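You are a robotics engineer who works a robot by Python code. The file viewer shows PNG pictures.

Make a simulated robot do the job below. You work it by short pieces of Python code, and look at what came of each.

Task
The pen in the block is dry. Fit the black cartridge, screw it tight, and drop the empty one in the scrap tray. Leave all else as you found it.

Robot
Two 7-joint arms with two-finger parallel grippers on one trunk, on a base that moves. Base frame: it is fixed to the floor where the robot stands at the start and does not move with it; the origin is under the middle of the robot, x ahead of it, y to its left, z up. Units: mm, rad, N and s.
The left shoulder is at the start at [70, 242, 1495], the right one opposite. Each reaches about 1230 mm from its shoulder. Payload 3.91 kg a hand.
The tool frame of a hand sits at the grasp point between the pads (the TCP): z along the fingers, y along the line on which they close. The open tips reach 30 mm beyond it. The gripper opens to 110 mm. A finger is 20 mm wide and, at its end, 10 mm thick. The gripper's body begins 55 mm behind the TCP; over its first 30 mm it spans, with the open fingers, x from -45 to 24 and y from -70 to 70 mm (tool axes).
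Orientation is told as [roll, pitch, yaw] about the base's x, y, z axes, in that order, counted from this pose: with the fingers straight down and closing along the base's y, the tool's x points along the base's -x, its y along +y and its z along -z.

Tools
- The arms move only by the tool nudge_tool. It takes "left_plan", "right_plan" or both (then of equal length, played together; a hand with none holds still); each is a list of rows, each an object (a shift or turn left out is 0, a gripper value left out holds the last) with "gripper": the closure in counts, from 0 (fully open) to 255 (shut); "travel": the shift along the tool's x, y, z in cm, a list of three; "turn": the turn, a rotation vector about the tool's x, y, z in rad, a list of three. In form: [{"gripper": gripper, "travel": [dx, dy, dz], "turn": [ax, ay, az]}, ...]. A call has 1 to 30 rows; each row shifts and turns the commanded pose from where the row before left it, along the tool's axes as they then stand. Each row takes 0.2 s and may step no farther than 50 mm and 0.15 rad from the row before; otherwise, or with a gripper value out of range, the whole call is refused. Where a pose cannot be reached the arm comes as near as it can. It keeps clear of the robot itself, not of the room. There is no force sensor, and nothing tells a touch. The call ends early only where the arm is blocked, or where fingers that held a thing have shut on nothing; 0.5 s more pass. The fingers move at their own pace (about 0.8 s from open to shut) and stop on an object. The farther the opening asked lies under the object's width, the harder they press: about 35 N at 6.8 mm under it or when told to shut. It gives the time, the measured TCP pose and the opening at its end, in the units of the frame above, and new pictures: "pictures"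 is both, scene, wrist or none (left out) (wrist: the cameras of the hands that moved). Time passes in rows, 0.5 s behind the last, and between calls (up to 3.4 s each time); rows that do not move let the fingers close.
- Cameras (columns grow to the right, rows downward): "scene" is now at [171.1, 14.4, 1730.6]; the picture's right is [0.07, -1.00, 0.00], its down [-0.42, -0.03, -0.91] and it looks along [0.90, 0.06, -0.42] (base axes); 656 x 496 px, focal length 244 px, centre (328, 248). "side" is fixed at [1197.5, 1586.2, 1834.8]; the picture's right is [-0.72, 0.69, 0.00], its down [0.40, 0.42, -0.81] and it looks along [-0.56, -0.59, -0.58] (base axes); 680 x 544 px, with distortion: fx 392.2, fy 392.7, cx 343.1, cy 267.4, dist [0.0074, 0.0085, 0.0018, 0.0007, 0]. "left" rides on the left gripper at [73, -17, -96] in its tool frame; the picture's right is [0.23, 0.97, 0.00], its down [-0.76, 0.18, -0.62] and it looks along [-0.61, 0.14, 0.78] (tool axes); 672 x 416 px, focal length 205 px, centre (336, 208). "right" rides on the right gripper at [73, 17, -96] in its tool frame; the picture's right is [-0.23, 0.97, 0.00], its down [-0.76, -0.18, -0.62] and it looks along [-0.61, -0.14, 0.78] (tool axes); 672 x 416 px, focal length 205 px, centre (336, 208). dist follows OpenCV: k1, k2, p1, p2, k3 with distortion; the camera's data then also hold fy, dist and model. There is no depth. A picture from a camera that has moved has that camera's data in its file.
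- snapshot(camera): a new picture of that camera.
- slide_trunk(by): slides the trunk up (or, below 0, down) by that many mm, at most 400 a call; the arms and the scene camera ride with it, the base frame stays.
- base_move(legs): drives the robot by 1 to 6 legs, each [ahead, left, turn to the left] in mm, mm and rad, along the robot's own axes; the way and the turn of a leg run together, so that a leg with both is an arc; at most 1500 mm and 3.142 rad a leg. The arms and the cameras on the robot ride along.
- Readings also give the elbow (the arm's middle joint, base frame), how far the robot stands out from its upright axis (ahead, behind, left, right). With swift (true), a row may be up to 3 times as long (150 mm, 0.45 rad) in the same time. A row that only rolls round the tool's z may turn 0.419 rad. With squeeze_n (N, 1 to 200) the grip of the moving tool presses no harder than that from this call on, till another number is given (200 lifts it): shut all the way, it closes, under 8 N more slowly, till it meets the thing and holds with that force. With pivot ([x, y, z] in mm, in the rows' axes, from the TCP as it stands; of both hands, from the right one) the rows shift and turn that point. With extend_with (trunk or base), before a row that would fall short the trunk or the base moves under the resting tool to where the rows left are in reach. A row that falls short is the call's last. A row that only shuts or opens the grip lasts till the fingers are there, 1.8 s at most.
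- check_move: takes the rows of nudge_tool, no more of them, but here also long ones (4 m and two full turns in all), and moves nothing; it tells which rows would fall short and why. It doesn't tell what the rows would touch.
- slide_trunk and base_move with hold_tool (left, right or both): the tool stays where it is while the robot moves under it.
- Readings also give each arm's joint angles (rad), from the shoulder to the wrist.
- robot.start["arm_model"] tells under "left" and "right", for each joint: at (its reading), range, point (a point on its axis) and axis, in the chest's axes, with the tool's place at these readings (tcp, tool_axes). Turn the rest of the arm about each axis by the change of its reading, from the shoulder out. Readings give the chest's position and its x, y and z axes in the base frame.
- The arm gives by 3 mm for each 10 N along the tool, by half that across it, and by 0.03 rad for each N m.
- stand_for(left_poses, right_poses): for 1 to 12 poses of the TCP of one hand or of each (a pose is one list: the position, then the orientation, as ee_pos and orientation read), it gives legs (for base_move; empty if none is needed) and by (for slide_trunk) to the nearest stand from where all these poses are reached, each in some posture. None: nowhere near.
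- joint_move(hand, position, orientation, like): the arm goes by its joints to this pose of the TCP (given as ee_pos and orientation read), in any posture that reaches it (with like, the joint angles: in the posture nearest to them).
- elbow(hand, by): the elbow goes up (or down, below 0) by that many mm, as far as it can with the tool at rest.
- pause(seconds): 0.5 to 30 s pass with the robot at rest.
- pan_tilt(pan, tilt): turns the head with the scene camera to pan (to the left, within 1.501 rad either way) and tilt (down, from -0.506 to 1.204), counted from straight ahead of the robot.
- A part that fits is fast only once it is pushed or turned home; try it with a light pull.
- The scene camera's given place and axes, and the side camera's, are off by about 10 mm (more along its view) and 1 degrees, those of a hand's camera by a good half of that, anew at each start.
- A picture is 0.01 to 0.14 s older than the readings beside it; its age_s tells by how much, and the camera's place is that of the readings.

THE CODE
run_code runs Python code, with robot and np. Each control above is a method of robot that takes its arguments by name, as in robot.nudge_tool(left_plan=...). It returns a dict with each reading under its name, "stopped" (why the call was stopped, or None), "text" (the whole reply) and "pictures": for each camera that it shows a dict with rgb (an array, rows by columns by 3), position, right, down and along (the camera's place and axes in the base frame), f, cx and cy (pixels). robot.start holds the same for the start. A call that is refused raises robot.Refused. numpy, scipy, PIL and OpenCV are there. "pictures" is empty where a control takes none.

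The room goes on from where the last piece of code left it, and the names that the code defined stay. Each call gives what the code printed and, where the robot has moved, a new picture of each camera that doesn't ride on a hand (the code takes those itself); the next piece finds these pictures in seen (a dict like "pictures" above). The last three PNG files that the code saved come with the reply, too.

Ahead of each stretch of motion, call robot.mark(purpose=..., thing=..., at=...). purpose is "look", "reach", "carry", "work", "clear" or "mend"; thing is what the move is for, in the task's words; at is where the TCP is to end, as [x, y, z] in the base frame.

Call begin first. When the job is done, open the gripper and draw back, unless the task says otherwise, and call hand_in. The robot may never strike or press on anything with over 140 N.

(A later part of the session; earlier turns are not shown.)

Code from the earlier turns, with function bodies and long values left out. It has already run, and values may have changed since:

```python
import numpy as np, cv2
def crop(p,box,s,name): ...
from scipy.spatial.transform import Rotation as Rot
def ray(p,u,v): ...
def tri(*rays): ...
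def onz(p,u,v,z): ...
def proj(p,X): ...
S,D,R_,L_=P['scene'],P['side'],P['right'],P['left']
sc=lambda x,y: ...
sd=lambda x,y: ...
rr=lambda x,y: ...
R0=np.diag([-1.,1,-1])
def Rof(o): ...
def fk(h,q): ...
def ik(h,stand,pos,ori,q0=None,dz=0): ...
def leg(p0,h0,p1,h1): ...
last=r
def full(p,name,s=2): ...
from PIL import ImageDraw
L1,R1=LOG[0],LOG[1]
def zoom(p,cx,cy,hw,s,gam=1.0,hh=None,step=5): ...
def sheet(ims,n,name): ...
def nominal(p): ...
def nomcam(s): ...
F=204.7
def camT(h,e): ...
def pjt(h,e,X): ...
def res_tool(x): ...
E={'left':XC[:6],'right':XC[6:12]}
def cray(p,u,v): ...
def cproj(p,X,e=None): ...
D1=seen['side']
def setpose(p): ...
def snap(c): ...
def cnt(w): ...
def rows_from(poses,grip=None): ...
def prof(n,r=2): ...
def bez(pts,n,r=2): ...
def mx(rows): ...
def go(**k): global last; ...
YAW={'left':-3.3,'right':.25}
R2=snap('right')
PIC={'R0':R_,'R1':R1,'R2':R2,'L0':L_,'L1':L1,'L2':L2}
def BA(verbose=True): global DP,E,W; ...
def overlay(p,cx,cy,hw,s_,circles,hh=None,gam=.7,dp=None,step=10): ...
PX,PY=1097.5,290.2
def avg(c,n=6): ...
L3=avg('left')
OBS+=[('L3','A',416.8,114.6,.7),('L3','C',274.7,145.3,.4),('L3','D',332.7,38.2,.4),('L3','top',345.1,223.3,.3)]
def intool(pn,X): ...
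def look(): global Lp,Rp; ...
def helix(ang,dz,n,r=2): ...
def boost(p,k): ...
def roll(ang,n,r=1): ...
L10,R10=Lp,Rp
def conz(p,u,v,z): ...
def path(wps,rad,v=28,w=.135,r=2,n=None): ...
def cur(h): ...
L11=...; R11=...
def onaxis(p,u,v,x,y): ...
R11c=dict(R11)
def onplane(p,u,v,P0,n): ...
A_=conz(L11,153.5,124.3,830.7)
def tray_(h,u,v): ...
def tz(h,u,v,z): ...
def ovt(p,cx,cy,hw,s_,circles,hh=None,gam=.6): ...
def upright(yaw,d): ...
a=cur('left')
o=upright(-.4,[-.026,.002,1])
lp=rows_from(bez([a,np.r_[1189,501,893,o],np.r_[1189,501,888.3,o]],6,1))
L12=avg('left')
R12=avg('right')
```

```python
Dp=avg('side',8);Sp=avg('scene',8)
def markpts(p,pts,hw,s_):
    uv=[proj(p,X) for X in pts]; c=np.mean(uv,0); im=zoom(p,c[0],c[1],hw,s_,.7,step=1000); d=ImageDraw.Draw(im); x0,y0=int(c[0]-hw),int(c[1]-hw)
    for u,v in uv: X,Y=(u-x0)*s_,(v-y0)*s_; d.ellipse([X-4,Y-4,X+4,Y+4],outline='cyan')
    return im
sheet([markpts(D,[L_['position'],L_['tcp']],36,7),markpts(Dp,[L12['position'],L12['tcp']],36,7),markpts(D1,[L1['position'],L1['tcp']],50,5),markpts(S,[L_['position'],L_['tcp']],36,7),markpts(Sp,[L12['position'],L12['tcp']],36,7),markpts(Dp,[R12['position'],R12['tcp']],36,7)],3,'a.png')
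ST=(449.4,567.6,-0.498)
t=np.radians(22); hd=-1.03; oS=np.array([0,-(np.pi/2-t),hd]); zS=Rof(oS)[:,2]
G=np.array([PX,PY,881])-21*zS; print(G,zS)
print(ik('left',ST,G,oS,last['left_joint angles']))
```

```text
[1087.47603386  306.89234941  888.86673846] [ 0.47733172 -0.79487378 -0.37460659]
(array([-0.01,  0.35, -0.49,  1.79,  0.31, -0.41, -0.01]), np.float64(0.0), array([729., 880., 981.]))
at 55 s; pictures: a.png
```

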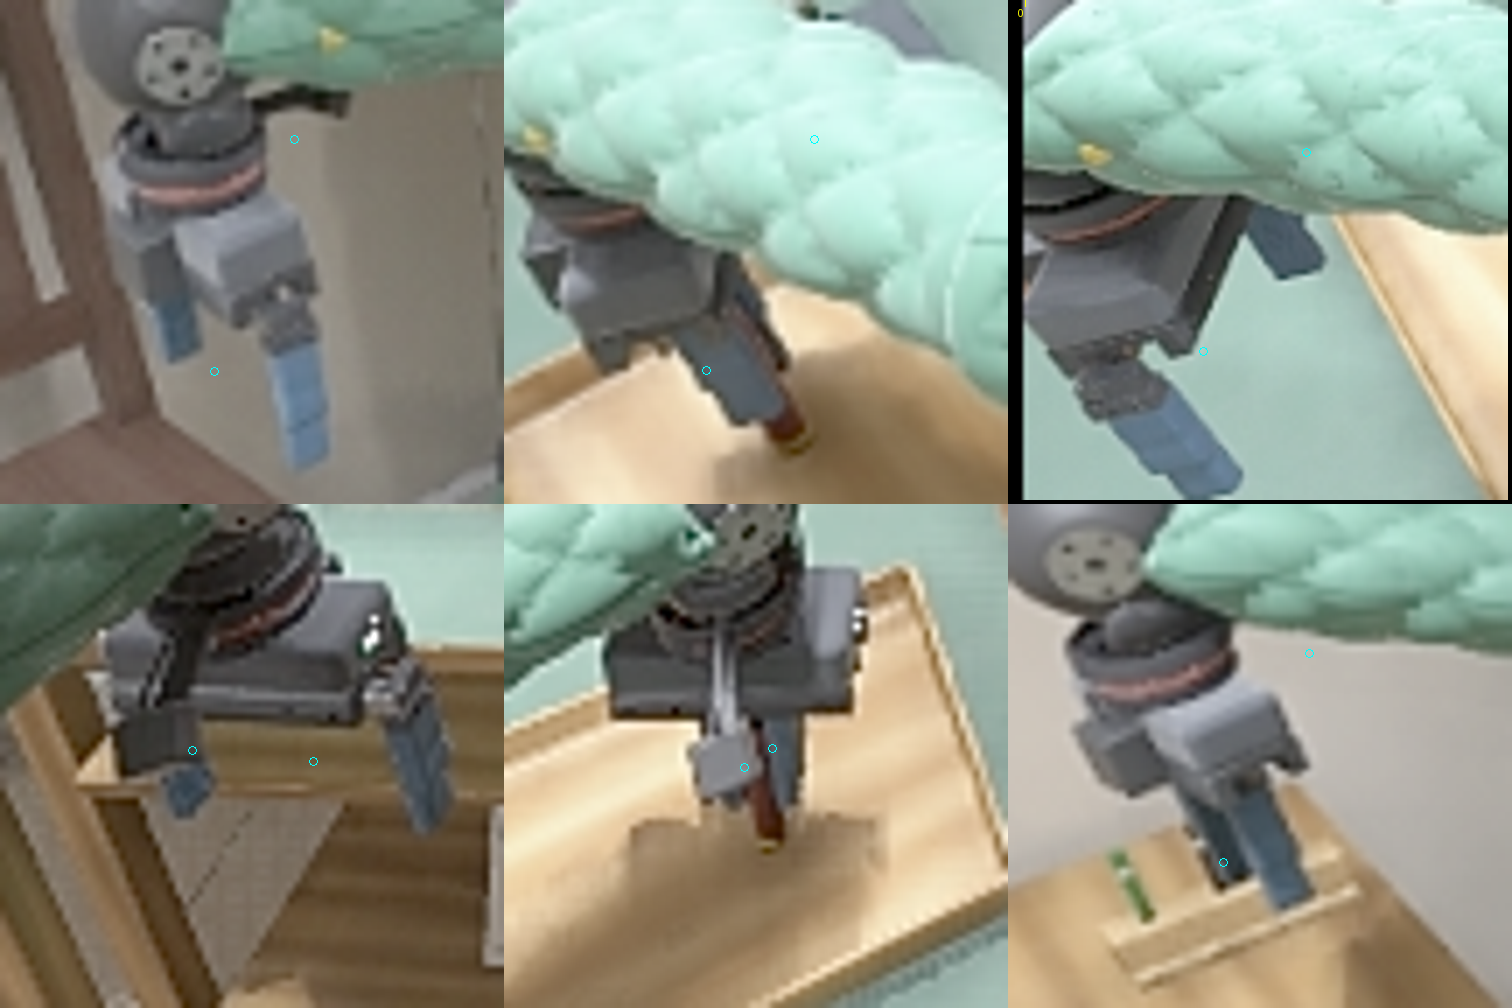

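```python
t=np.radians(10); oS=np.array([0,(np.pi/2-t),hd+np.pi]); zS=Rof(oS)[:,2]; print(Rof(oS).round(2))
G=np.array([PX,PY,880.3])-22*zS
for q0 in([0.2,0.6,-.8,1.8,1.4,-.5,2.5],[0.2,0.6,-.8,1.8,1.4,-.5,-2.5],[0,0.3,-.5,1.8,-1.4,.3,2.]):
    print(ik('left',ST,G,oS,q0))
a=cur('left'); pre=G-32*zS
wp=[a,a+[0,0,85,0,0,.25],np.r_[1075,390,985,0,.45,1.75],np.r_[G-70*zS+[0,0,12],0,oS[1]-.08,oS[2]],np.r_[pre,oS]]
ps=path(wp,[25,60,25],v=26,w=.145); print(len(ps))
lp=rows_from(ps); print(mx(lp))
q=last['left_joint angles']
for p in ps[::2]:
    q,e,el=ik('left',ST,p[:3],p[3:],q); print(p.round(2),q,e,el)
print(robot.check_move(left_plan=lp[:30])['text'])
```

```text
[[ 0.09 -0.86  0.51]
 [-0.15 -0.51 -0.84]
 [ 0.98  0.   -0.17]]
(array([-0.1 ,  0.22, -0.34,  1.72,  0.99, -0.23,  2.31]), np.float64(0.0), array([660., 843., 963.]))
(array([-0.02,  0.38, -0.53,  1.72,  0.18, -0.11, -3.  ]), np.float64(0.0), array([731., 892., 985.]))
(array([-0.04,  0.35, -0.5 ,  1.72,  0.43, -0.12,  3.  ]), np.float64(0.0), array([718., 885., 980.]))
27
(np.float64(25.340379007266275), np.float64(0.1413152819562235))
[1190.03  500.34  890.5    -0.      0.03   -0.4 ] [ 0.61  0.81 -1.04  1.69  0.95 -1.43  0.85] 0.0 [1013.  954. 1182.]
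[1190.03  500.34  915.84   -0.      0.03   -0.33] [ 0.62  0.83 -1.03  1.73  0.97 -1.46  0.93] 0.0 [1017.  959. 1190.]
[1187.92  498.31  964.81   -0.      0.03   -0.15] [ 0.65  0.86 -1.01  1.8   1.02 -1.52  1.14] 0.0 [1026.  966. 1207.]
[1173.09  484.09  976.86   -0.      0.09    0.13] [ 0.66  0.84 -1.    1.81  1.07 -1.55  1.43] 0.0 [1028.  959. 1204.]
[1156.42  468.1   978.27   -0.      0.15    0.4 ] [ 0.65  0.82 -0.98  1.82  1.12 -1.53  1.71] 0.0 [1025.  953. 1196.]
[1139.75  452.11  979.65   -0.      0.21    0.68] [ 0.62  0.82 -0.96  1.84  1.15 -1.48  1.99] 0.0 [1019.  954. 1188.]
[1123.08  436.12  981.03   -0.      0.27    0.95] [ 0.59  0.81 -0.94  1.87  1.14 -1.4   2.28] 0.0 [1010.  957. 1180.]
[1106.51  420.23  981.57   -0.      0.34    1.23] [ 0.55  0.81 -0.93  1.92  1.09 -1.3   2.58] 0.0 [ 999.  964. 1171.]
[1090.52  404.95  978.33   -0.      0.45    1.49] [ 0.49  0.82 -0.92  1.97  0.99 -1.17  2.87] 0.0 [ 983.  974. 1160.]
[1076.02  391.18  969.17   -0.      0.6     1.73] [ 0.24  0.7  -0.67  2.01  0.78 -1.11  3.  ] 0.0 [ 898.  969. 1085.]
[1064.89  380.74  952.01   -0.      0.82    1.9 ] [ 0.03  0.54 -0.48  2.02  0.6  -0.94  3.  ] 0.0 [ 790.  953. 1023.]
[1057.46  373.85  929.13    0.      1.08    2.01] [-0.11  0.44 -0.4   1.97  0.53 -0.61  2.94] 0.0 [711. 943. 998.]
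[1058.87  355.13  901.51    0.      1.34    2.11] [-0.15  0.36 -0.4   1.85  0.57 -0.24  2.83] 0.0 [670. 917. 984.]
[1070.12  335.79  889.68    0.      1.4     2.11] [-0.1   0.36 -0.45  1.78  0.59 -0.13  2.82] 0.0 [692. 905. 982.]
every row is in reach
at 55 s; pictures: scene, side
```

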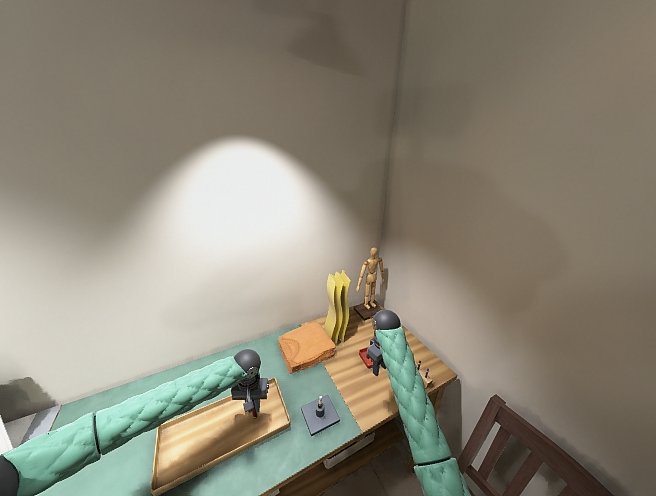

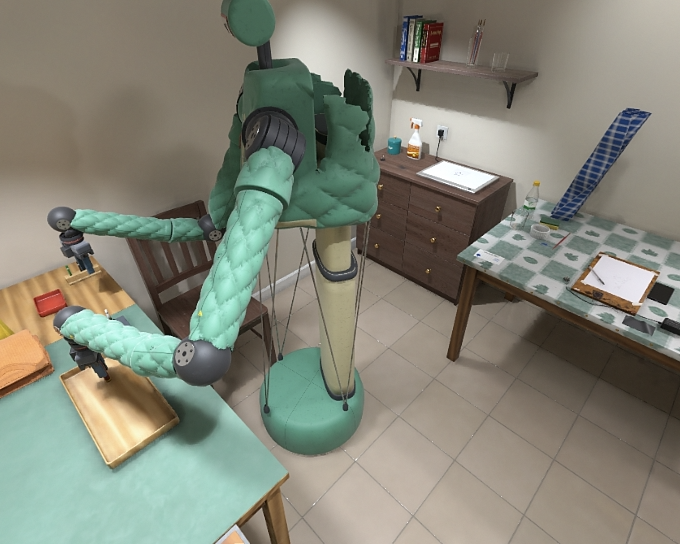

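```python
robot.mark(purpose='clear',thing='pen barrel',at=[1190,500,891])
go(left_plan=[{'travel':[0,0,-.15]},{'gripper':cnt(34)}])
L13=avg('left');R13=avg('right')
sheet([zoom(L13,345,185,50,6,.6,55),zoom(R13,620,230,50,6,.8,55)],2,'a.png')
a=cur('left'); wp[0]=a; wp[1]=np.r_[a[:3]+[0,0,85],0,0,a[5]+.25]
ps=path(wp,[25,60,25],v=26,w=.145)
l_=ps[::2]+[np.r_[pre,oS],np.r_[G,oS]]; b=cur('right')
for psi in(.54,):
    r_=[b]*len(l_)+[np.array([PX,PY-60,980,0,0,psi]),np.array([PX,PY,965,0,0,psi]),np.array([PX,PY,945,0,0,psi]),np.array([PX,PY,922,0,0,psi])]
    print(len(l_),robot.check_move(left_plan=rows_from(l_+[l_[-1]]*4),right_plan=rows_from(r_))['text'])
```

```text
t 55.2 stopped None
left [1189.687, 499.928, 889.885, 0.001, 0.033, -0.403] read [1189.1, 500.0, 889.2] w 34.3 [0.606, 0.82, -1.049, 1.723, 0.949, -1.44, 0.873] [1015.9, 957.5, 1183.0]
16 every row is in reach
at 56 s; pictures: scene, side, a.png
```

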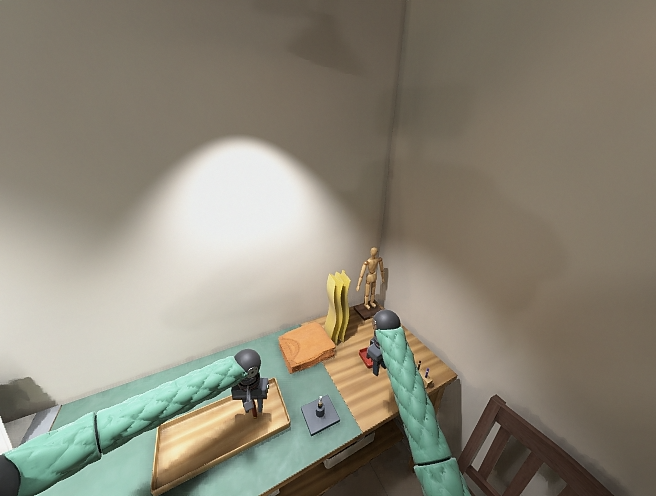

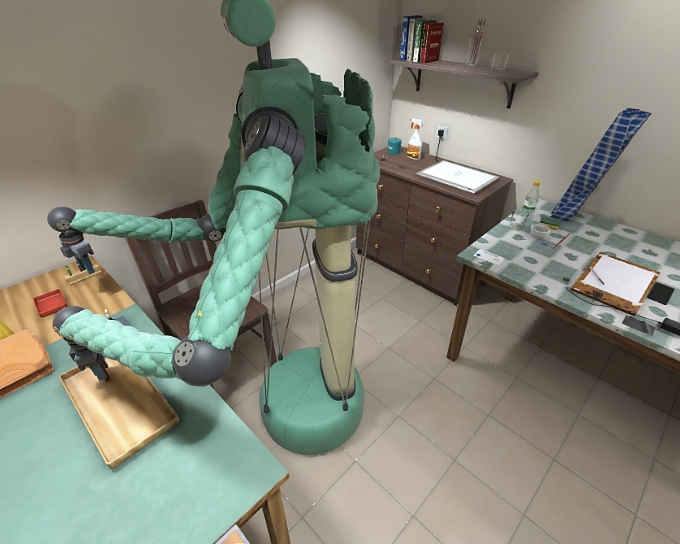

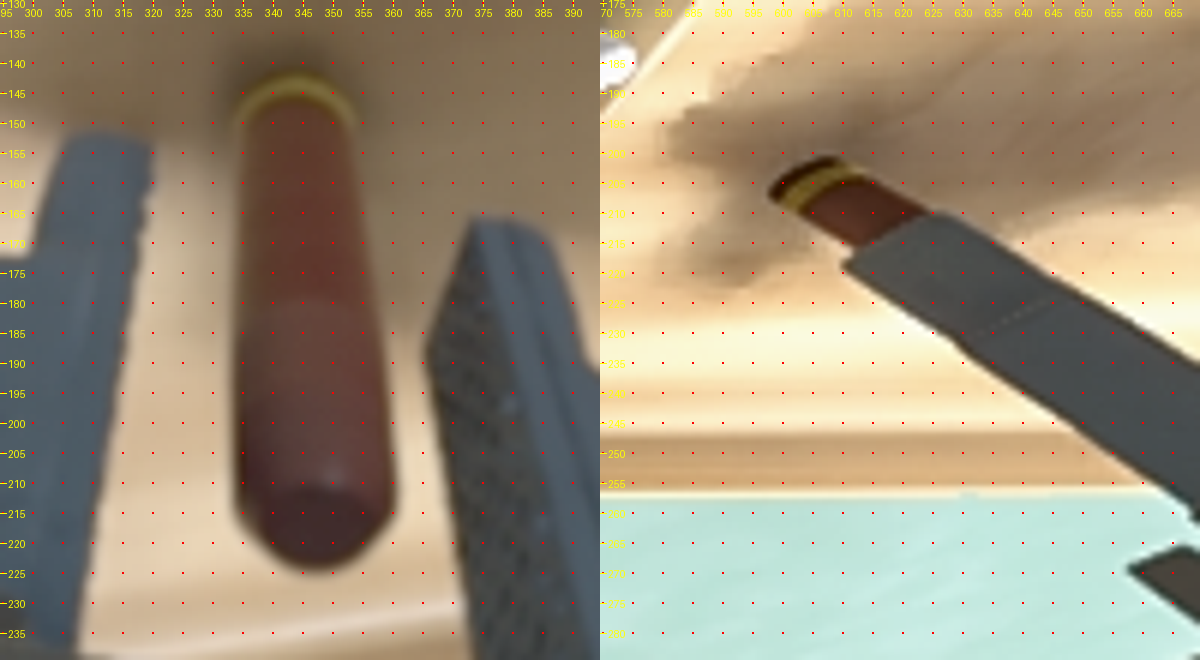

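```python
lp=rows_from(ps); rp=rows_from(bez([b,[PX+8,PY-45,968,0,0,.54]],len(lp)),cnt(26))
c=robot.check_move(left_plan=lp,right_plan=rp)['text']; print(c)
if 'every row' in c:
    robot.mark(purpose='reach',thing='pen in the block',at=pre.round(1).tolist())
    YAW.update(left=2.11,right=.54); go(left_plan=lp,right_plan=rp)
    L14=avg('left');R14=avg('right'); full(L14,'a.png'); full(R14,'b.png')
```

```text
every row is in reach
t 61.8 stopped None
left [1070.353, 337.29, 888.208, -0.032, 1.398, 2.082] read [1070.5, 337.4, 888.9] w 34.3 [-0.168, 0.227, -0.314, 1.792, 1.004, -0.239, 2.272] [634.2, 866.5, 967.2]
right [1104.003, 244.999, 967.525, 0.002, 0.0, 0.538] read [1103.7, 245.1, 967.1] w 25.6 [0.375, -0.066, -0.449, 1.599, 0.112, -1.958, -0.552] [620.6, 254.9, 1005.5]
at 62 s; pictures: scene, side, a.png, b.png
```

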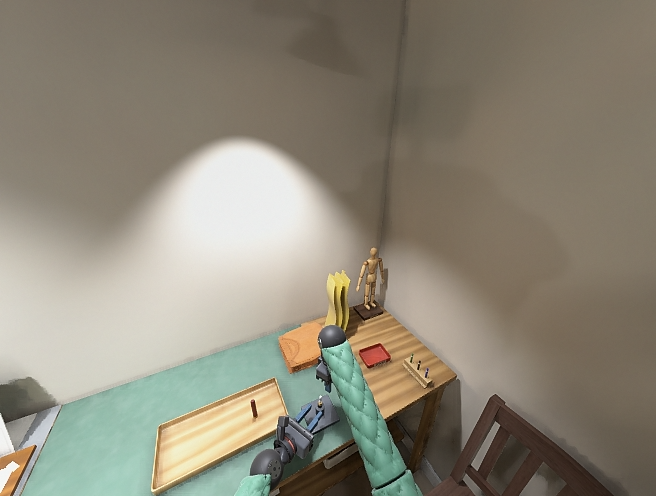

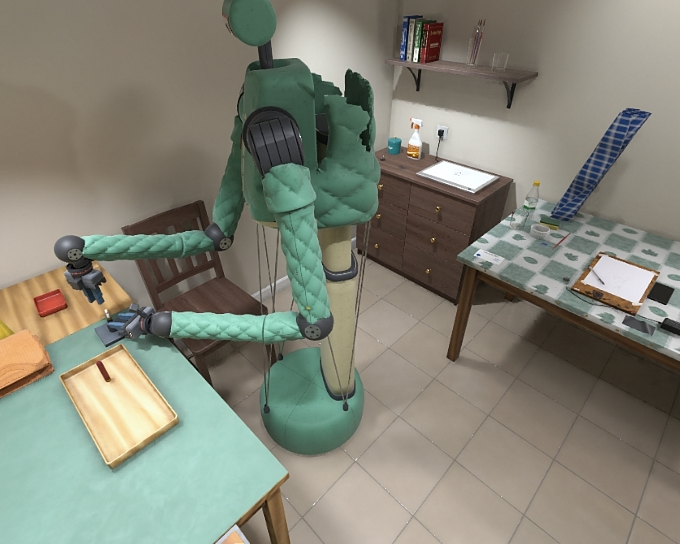

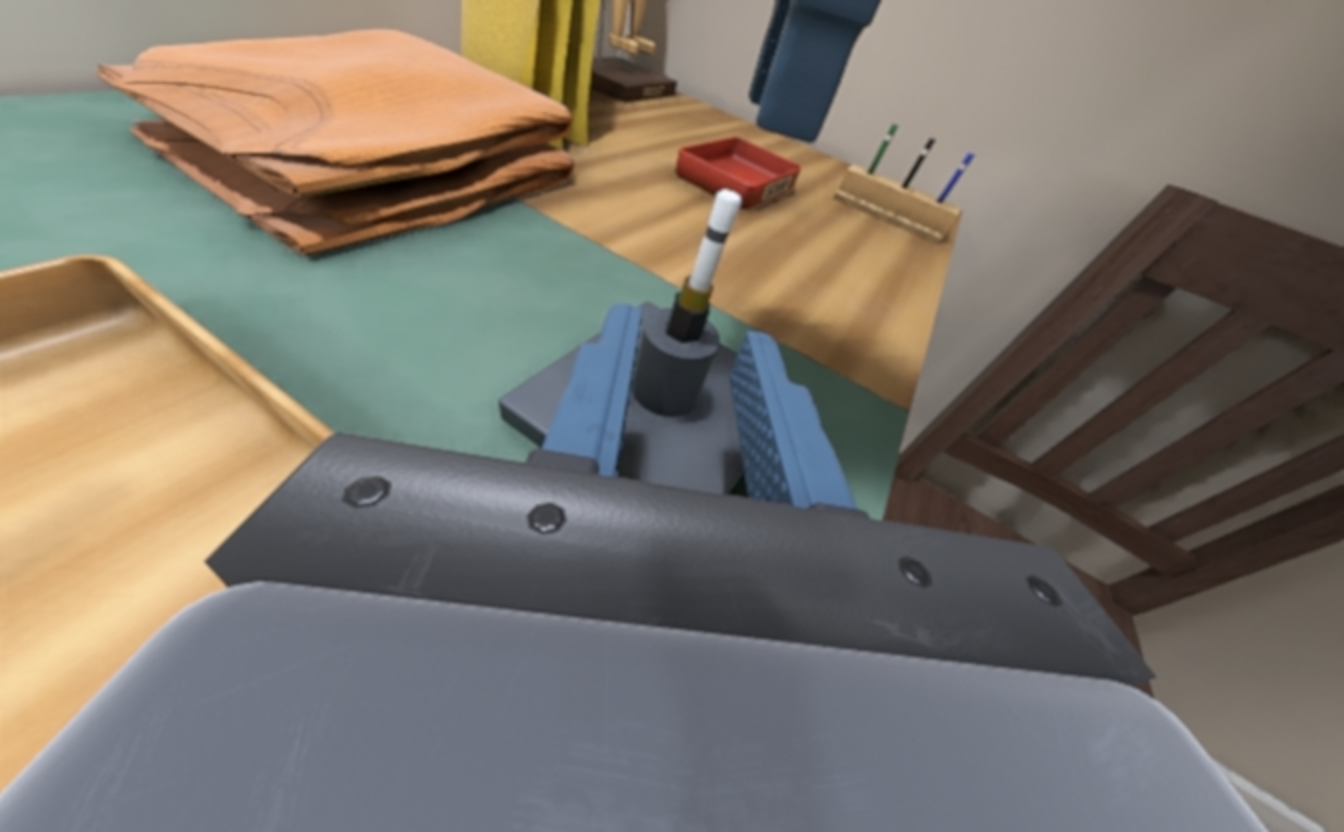

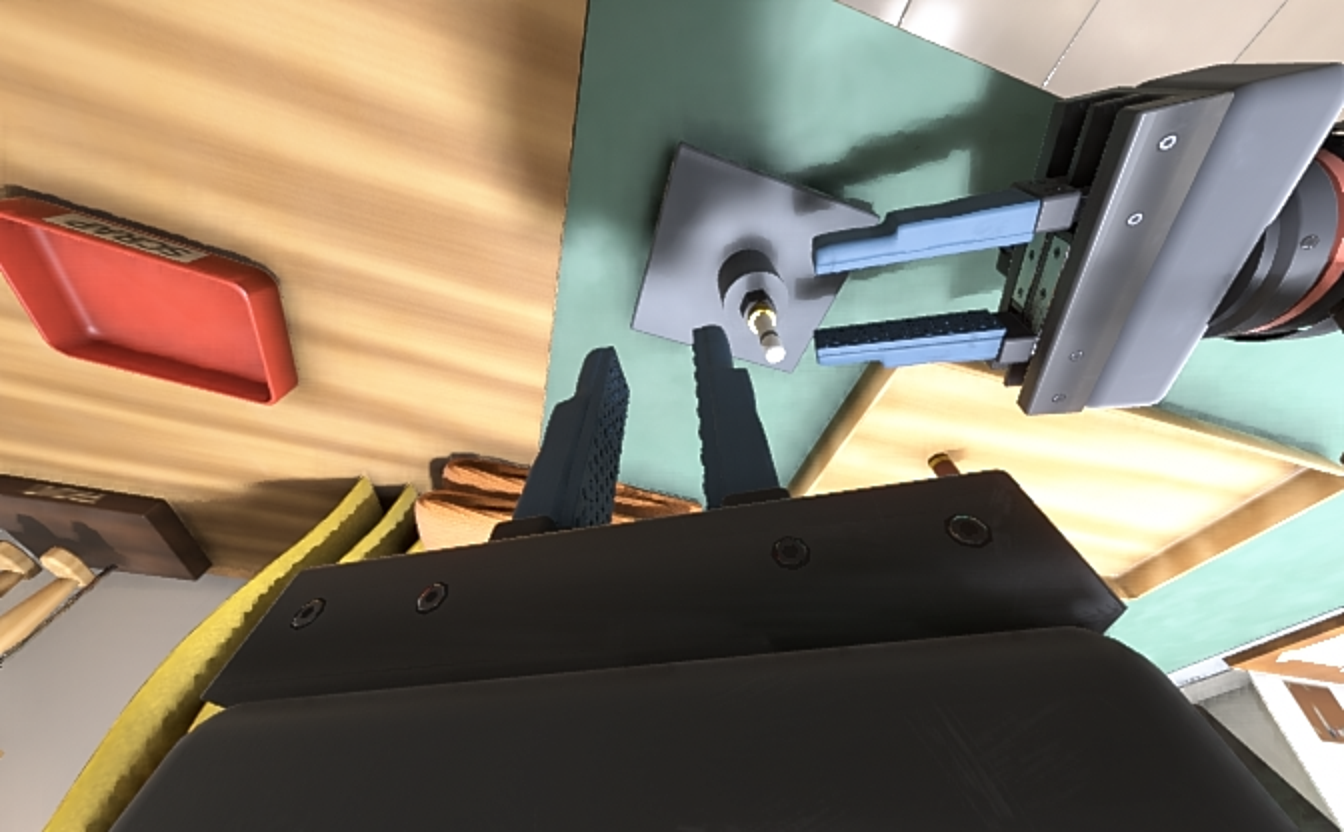

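```python
PX,PY=1097.2,290.7
cs=[(PX,PY,830.7,15),(PX,PY,867,15),(PX,PY,879.4,7.5),(PX,PY,888.2,5.7),(PX,PY,918.8,3.7)]
def tipbox(p,h_p,im,cx,cy,hw,s_,hh=None):
    hh=hh or hw; d=ImageDraw.Draw(im); x0,y0=int(cx-hw),int(cy-hh); Rt=Rof(h_p['ori']); w=h_p['w']/2
    for sg in(-1,1):
        X=np.array([[9.4,sg*w,0],[9.4,sg*w,30],[-9.4,sg*w,30],[-9.4,sg*w,0]])@Rt.T+h_p['tcp']
        d.line([((u-x0+.5)*s_,(v-y0+.5)*s_) for u,v in cproj(p,X)],fill='magenta')
    return im
tipbox(L14,R14,overlay(L14,360,130,60,7,cs,85),360,130,60,7,85).save('a.png')
tipbox(R14,L14,overlay(R14,380,130,70,8,cs,65),380,130,70,8,65).save('b.png')
```

```text
at 62 s; pictures: a.png, b.png
```

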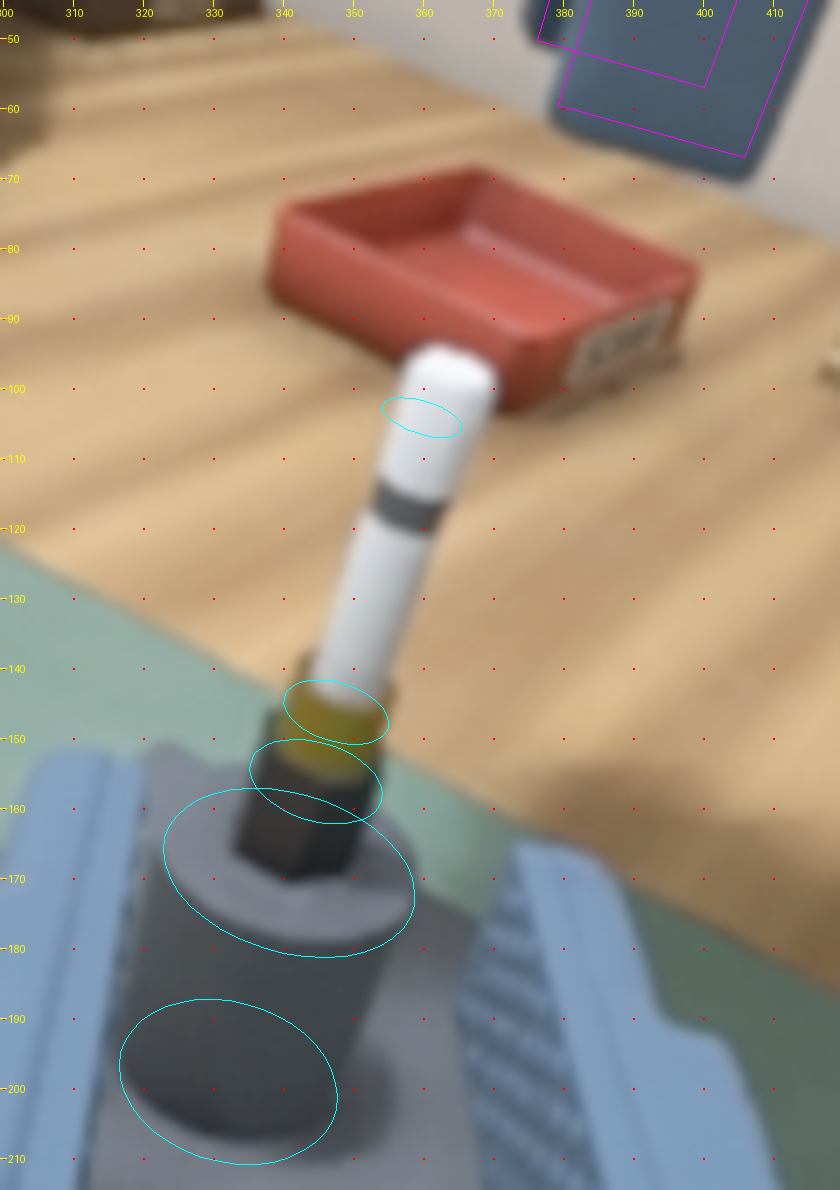

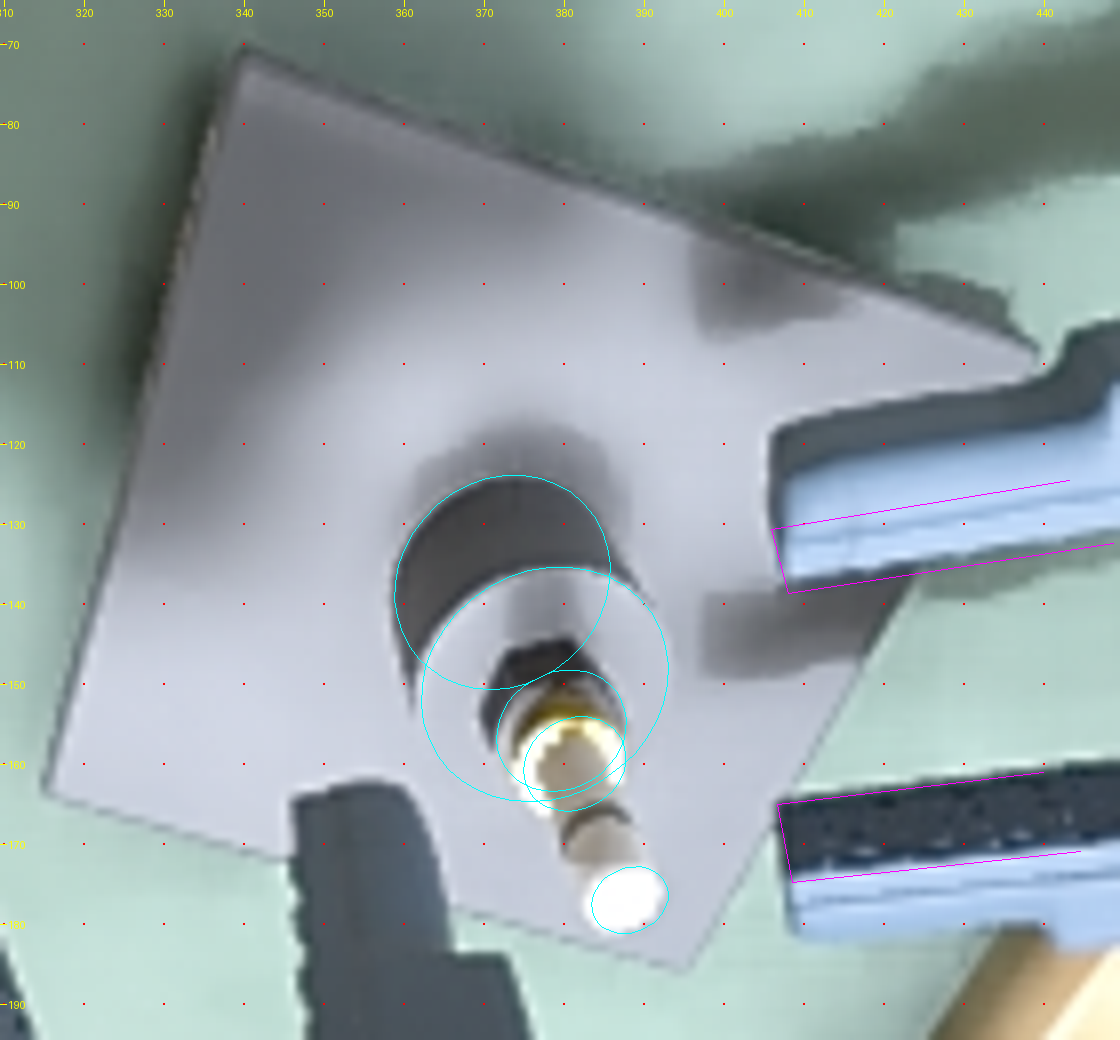

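```python
sheet([zoom(L14,255,205,15,12),zoom(L14,465,75,30,10)],2,'a.png')
PIC.update(L14=L14,R14=R14,R11=R11)
OBS+=[('R14','A',339.5,71,.5),('R14','B',439.7,108.3,.5),('R14','C',395.5,186,.5),('R14','D',315,163.7,.5),
('R14','ctop',387.8,177,.4),('R14','brass',380.3,160.5,.4),('R14','collar',376.8,150,.6),
('R11','ctop',570.7,185.9,.5),('R11','brass',544,170.3,.5),('R11','collar',529.3,161.2,.6),('R11','A',482.2,106.5,.5),('R11','B',578,107.7,.5),('R11','C',527,183,.5),('R11','D',451,182,.5),
('L14','ctop',364,96.5,.5),('L14','brass',349,141.7,.5),('L14','collar',342,165.2,.6),('L14','D',323,150,.7),('L14','C',249.5,199.5,.8),
('L14','green',447,62,.8),('L14','black',466,69,.8),('L14','blue',484.5,76.5,.8),('L14','mat',454,204,1)]
s=BA()
print([(n,intool('L14',W[n])) for n in('collar','brass','ctop')])
```

```text
E [ -6.922  -1.425   2.491   0.014  -0.011   0.009  -3.472   3.345   3.678  -0.      0.007  -0.007  22.875  45.133  24.796 -62.959   9.434  29.374] 
sd [0.24  0.195 0.464 0.001 0.002 0.001 0.234 0.193 0.464 0.001 0.002 0.001 0.318 0.266 0.155 0.471 0.069 0.42  0.368 0.403 0.634 0.153 0.163 0.002] 
plate [1097.773  290.468  831.837   48.971   53.92     0.017]
{'black': [1078.9, -144.0, 894.7], 'blue': [1039.0, -147.0, 894.7], 'brass': [1097.2, 289.4, 890.4], 'collar': [1096.8, 289.8, 868.8], 'corner': [1005.8, -297.0, 816.1], 'ctop': [1096.3, 288.6, 922.3], 'green': [1119.2, -141.9, 894.4], 'mat': [987.5, 182.2, 819.5], 'top': [1098.3, 289.8, 968.6], 'A': [1049.7, 235.7, 831.8], 'B': [1047.9, 343.5, 831.8], 'C': [1145.8, 345.2, 831.8], 'D': [1147.7, 237.4, 831.8]}
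L14 [-0.5705  0.4672 -0.4317  0.0003 -0.0005 -0.0003]
L2 [ 0.4361  0.1132 -0.1619 -0.0003  0.0006 -0.0005]
L3 [ 0.2512 -1.2737 -0.0464  0.0001  0.0005  0.0006]
R0 [ 0.5851  0.1496  1.118   0.0006 -0.0014  0.0003]
R1 [-0.284   0.562  -0.5368  0.0011  0.0005 -0.0008]
R11 [-0.3766  0.2857  0.0519 -0.0001  0.0003  0.0004]
R14 [ 0.2361 -0.1184 -0.0635  0.0001  0.     -0.0001]
R2 [-0.2775 -0.1857  0.0705 -0.0002  0.0001  0.0002]
[('L2', 'D', [1.3, 0.5]), ('L2', 'A', [-1.5, -0.7]), ('R0', 'corner', [-1.0, 1.5])] cost 90.66451815539912 109
[('collar', array([-9.16,  1.64, 57.46])), ('brass', array([12.21,  1.39, 54.25])), ('ctop', array([43.63,  2.42, 48.96]))]
at 62 s; pictures: a.png
```

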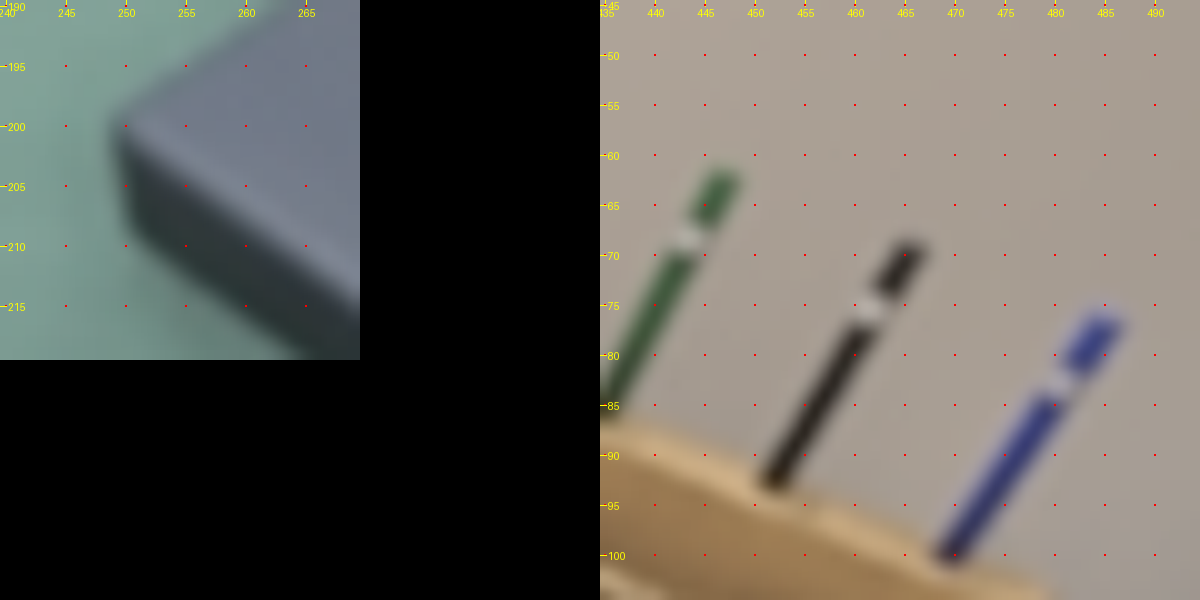

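```python
a=cur('left'); Rt=Rof(a[3:]); T=lambda v:np.r_[a[:3]+Rt@np.array(v,float),a[3:]]
lp=rows_from(bez([a,T([4.5,1.5,10]),T([3.9,1.5,33.5])],7,1))
b=cur('right'); rp=rows_from(bez([b,[1097,289.3,968,0,0,.54],[1097,289.3,960,0,0,.54],[1097,289.3,931,0,0,.54]],7,1))
lp+=[{'gripper':255}]; rp+=[{}]
c=robot.check_move(left_plan=lp,right_plan=rp)['text']; print(c)
if 'every row' in c:
    robot.mark(purpose='reach',thing='pen in the block and its empty cartridge',at=[1097,289.3,931])
    go(left_plan=lp,right_plan=rp,squeeze_n=25)
    L15=avg('left');R15=avg('right'); zoom(L15,360,130,70,6,.8,90,10).save('a.png'); zoom(R15,340,170,60,8,.7,60,10).save('b.png')
```

```text
every row is in reach
t 64.7 stopped None
left [1086.019, 305.884, 887.099, -0.011, 1.397, 2.102] read [1085.3, 305.6, 887.4] w 13.6 [-0.115, 0.185, -0.318, 1.74, 0.97, -0.253, 2.288] [644.9, 836.3, 961.0]
right [1097.782, 289.096, 931.11, 0.002, 0.001, 0.539] read [1097.6, 288.7, 930.2] w 25.6 [0.328, -0.091, -0.494, 1.574, 0.082, -1.901, -0.511] [606.2, 280.9, 992.9]
at 65 s; pictures: scene, side, a.png, b.png
```

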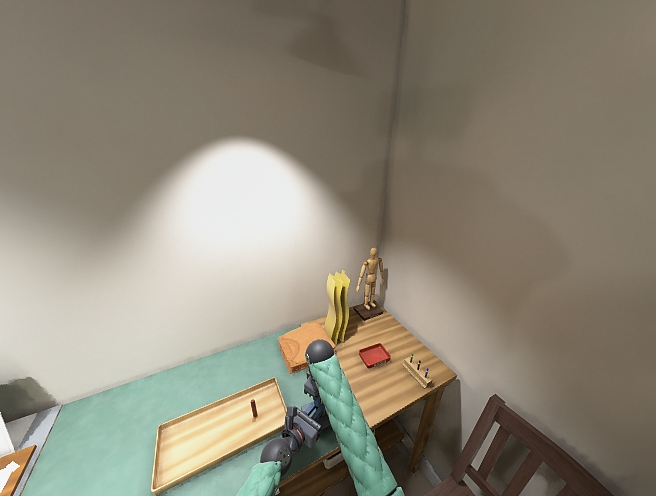

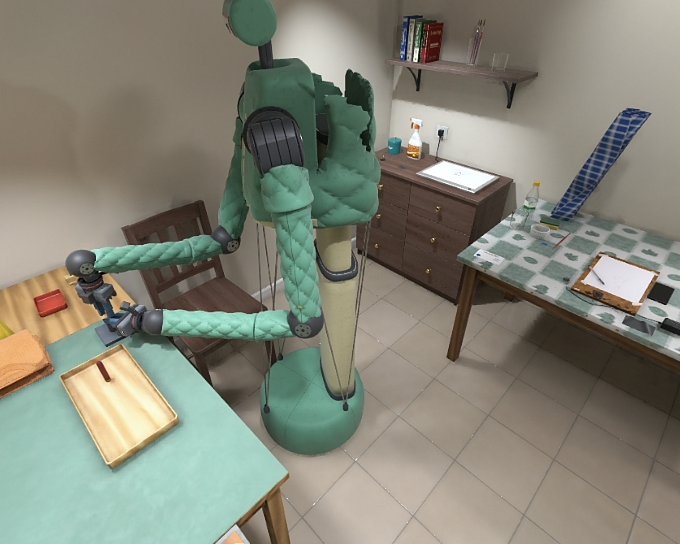

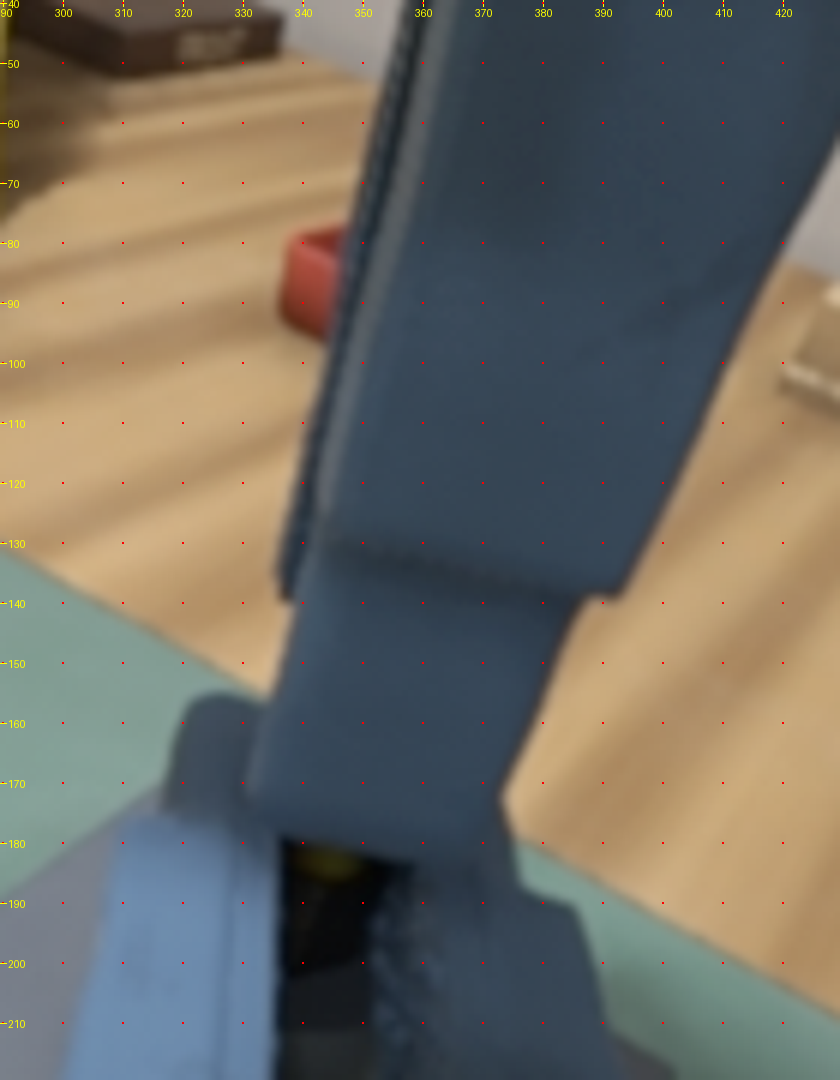

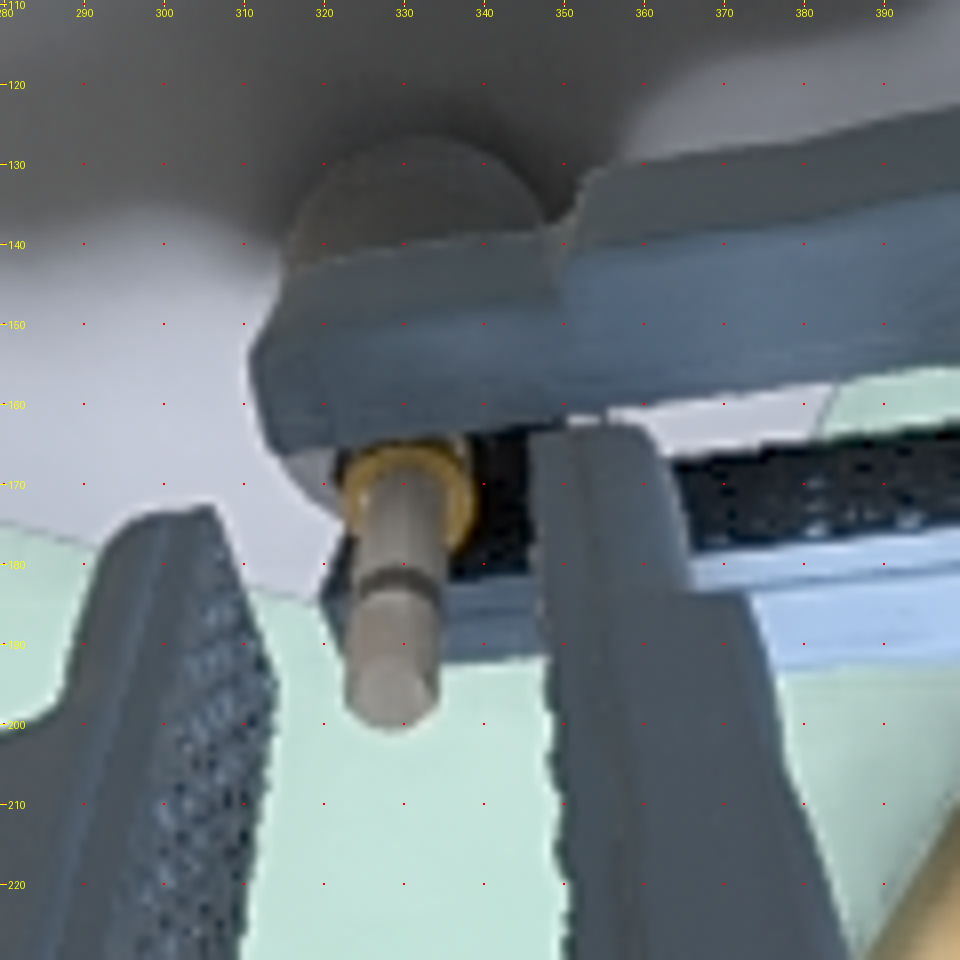

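```python
print(tz('right',328.4,195.7,8.4),tz('right',330.7,172.7,40.3))
cn=[tri(cray(R14,138,137),cray(R1,333.5,124.5),cray(L14,374,93.5)),tri(cray(R14,137,201),cray(R1,365,166),cray(L14,339,74)),tri(cray(R14,26,172),cray(R1,316,200),cray(L14,368,68.5)),tri(cray(R1,283.5,170),cray(L14,399,82.5))]
print(cn,np.mean([c[0] for c in cn],0))
print('rack hole',tri(cray(L14,451.7,93.3),cray(R2,143,129.5),cray(R1,209.5,151.5)))
```

```text
[2.16 0.56 8.4 ] [ 0.18  0.84 40.3 ]
[(array([1182.4,   33.6,  835.6]), [9.7, 5.3, 6.7]), (array([1268.1,   25.7,  842.4]), [1.6, 1.0, 1.2]), (array([1263.4,  -90.1,  840.8]), [2.0, 1.3, 0.9]), (array([1182. ,  -86.1,  842.3]), [0.9, 0.9])] [1223.975  -29.225  840.275]
rack hole (array([1079.6, -145.2,  848.6]), [0.8, 1.5, 1.4])
at 65 s; pictures: none, as the robot has not moved
```

```python
print(tz('right',329.3,182,21.2))
rp=[{'travel':[.12,.06,0]},{'gripper':255}]+[{'travel':[.035*d,0,-d]} for d in(.15,.25,.3,.4,.5,.6,.7,.8,.8,.5)]
c=robot.check_move(right_plan=rp)['text']; print(c)
if 'every row' in c:
    robot.mark(purpose='work',thing='empty cartridge',at=[1095,288,980])
    go(right_plan=rp,squeeze_n=22)
    L16=avg('left');R16=avg('right'); zoom(L16,360,120,70,6,.8,100,10).save('a.png'); zoom(R16,340,170,50,10,.7,50,5).save('b.png')
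```

```text
[ 3.85  1.2  21.2 ]
every row is in reach
t 68.1 stopped None
right [1095.353, 288.949, 982.265, -0.003, 0.001, 0.537] read [1094.6, 288.8, 982.5] w 6.2 [0.347, -0.103, -0.485, 1.648, 0.077, -1.993, -0.513] [619.0, 283.0, 1000.1]
at 68 s; pictures: scene, side, a.png, b.png
```

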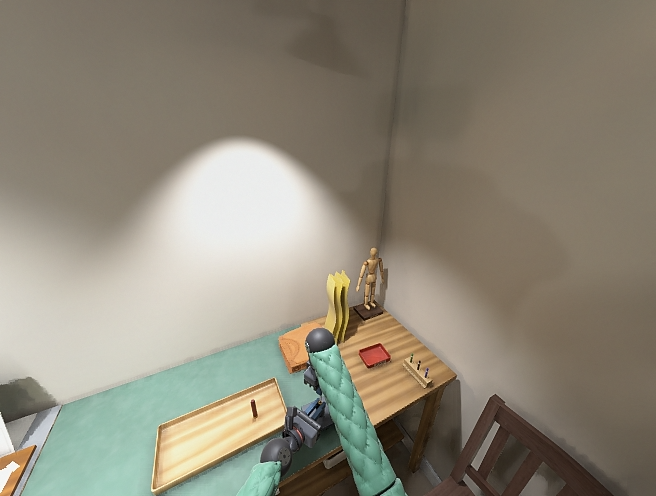

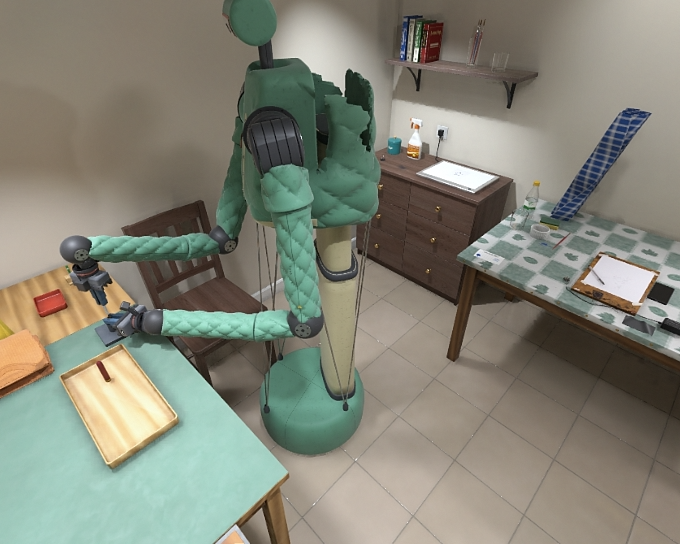

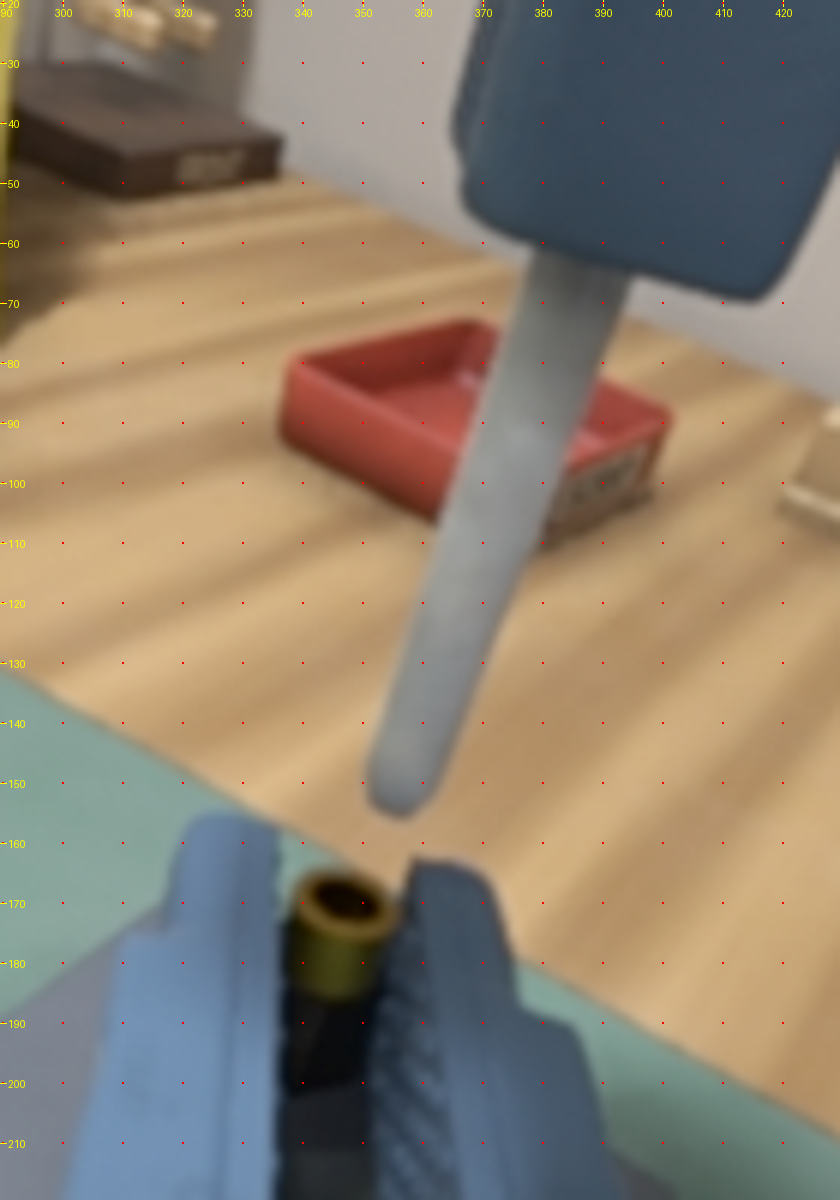

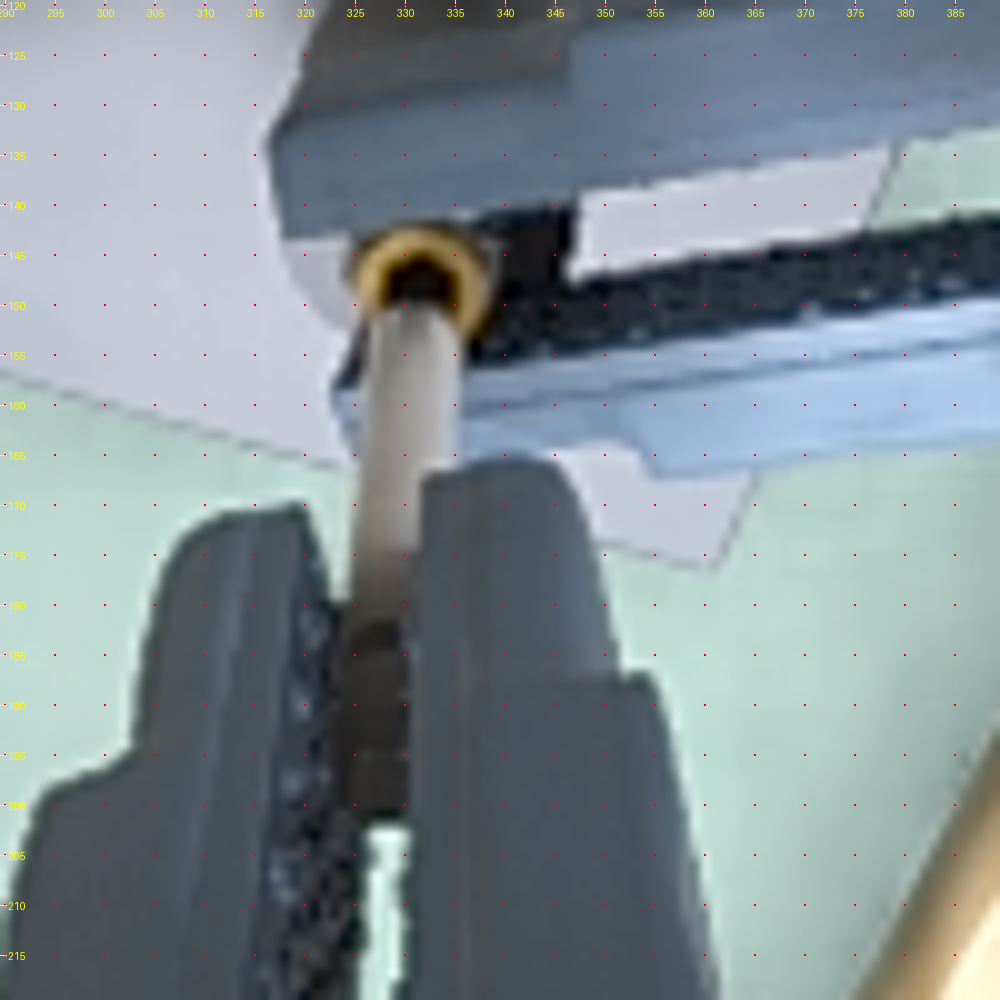

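```python
MO=tri(cray(L16,347.2,170.2),cray(R16,331.5,148.5)); BO=tri(cray(L16,356,151.8),cray(R16,331,154)); print(MO,BO,(BO[0]-R16['tcp'])@Rof(R16['ori']),R16['tcp'],R16['ori'])
b=cur('right'); REF=b.copy()
ps=bez([b,[1125,190,990,0,-.1,.1],[1195,20,945,0,-.65,-.7],[1211,-12,887,0,-.75,-.95]],16)
rp=rows_from(ps); print(mx(rp))
c=robot.check_move(right_plan=rp)['text']; print(c)
if 'every row' in c and mx(rp)[1]<.15:
    robot.mark(purpose='carry',thing='empty cartridge',at=[1211,-12,887])
    YAW['right']=-.95; go(right_plan=rp)
    L17=avg('left');R17=avg('right'); zoom(L17,370,110,70,6,.8,90,10).save('a.png'); full(R17,'b.png')
```

```text
(array([1096.2,  289.6,  892.1]), [0.6, 0.6]) (array([1095.2,  289.2,  906.2]), [0.9, 0.9]) [-0.03863438  0.52853264 76.06379936] [1095.35300051  288.94912377  982.26507782] [-0.00308551  0.0005478   0.53731652]
(np.float64(28.694859571845505), np.float64(0.14168009871008122))
every row is in reach
t 71.6 stopped None
right [1209.994, -12.468, 886.211, 0.005, -0.746, -0.947] read [1210.4, -12.4, 886.1] w 6.2 [0.428, -0.145, -0.087, 1.222, -0.538, -1.038, 0.684] [656.3, 270.0, 1024.0]
at 72 s; pictures: scene, side, a.png, b.png
```

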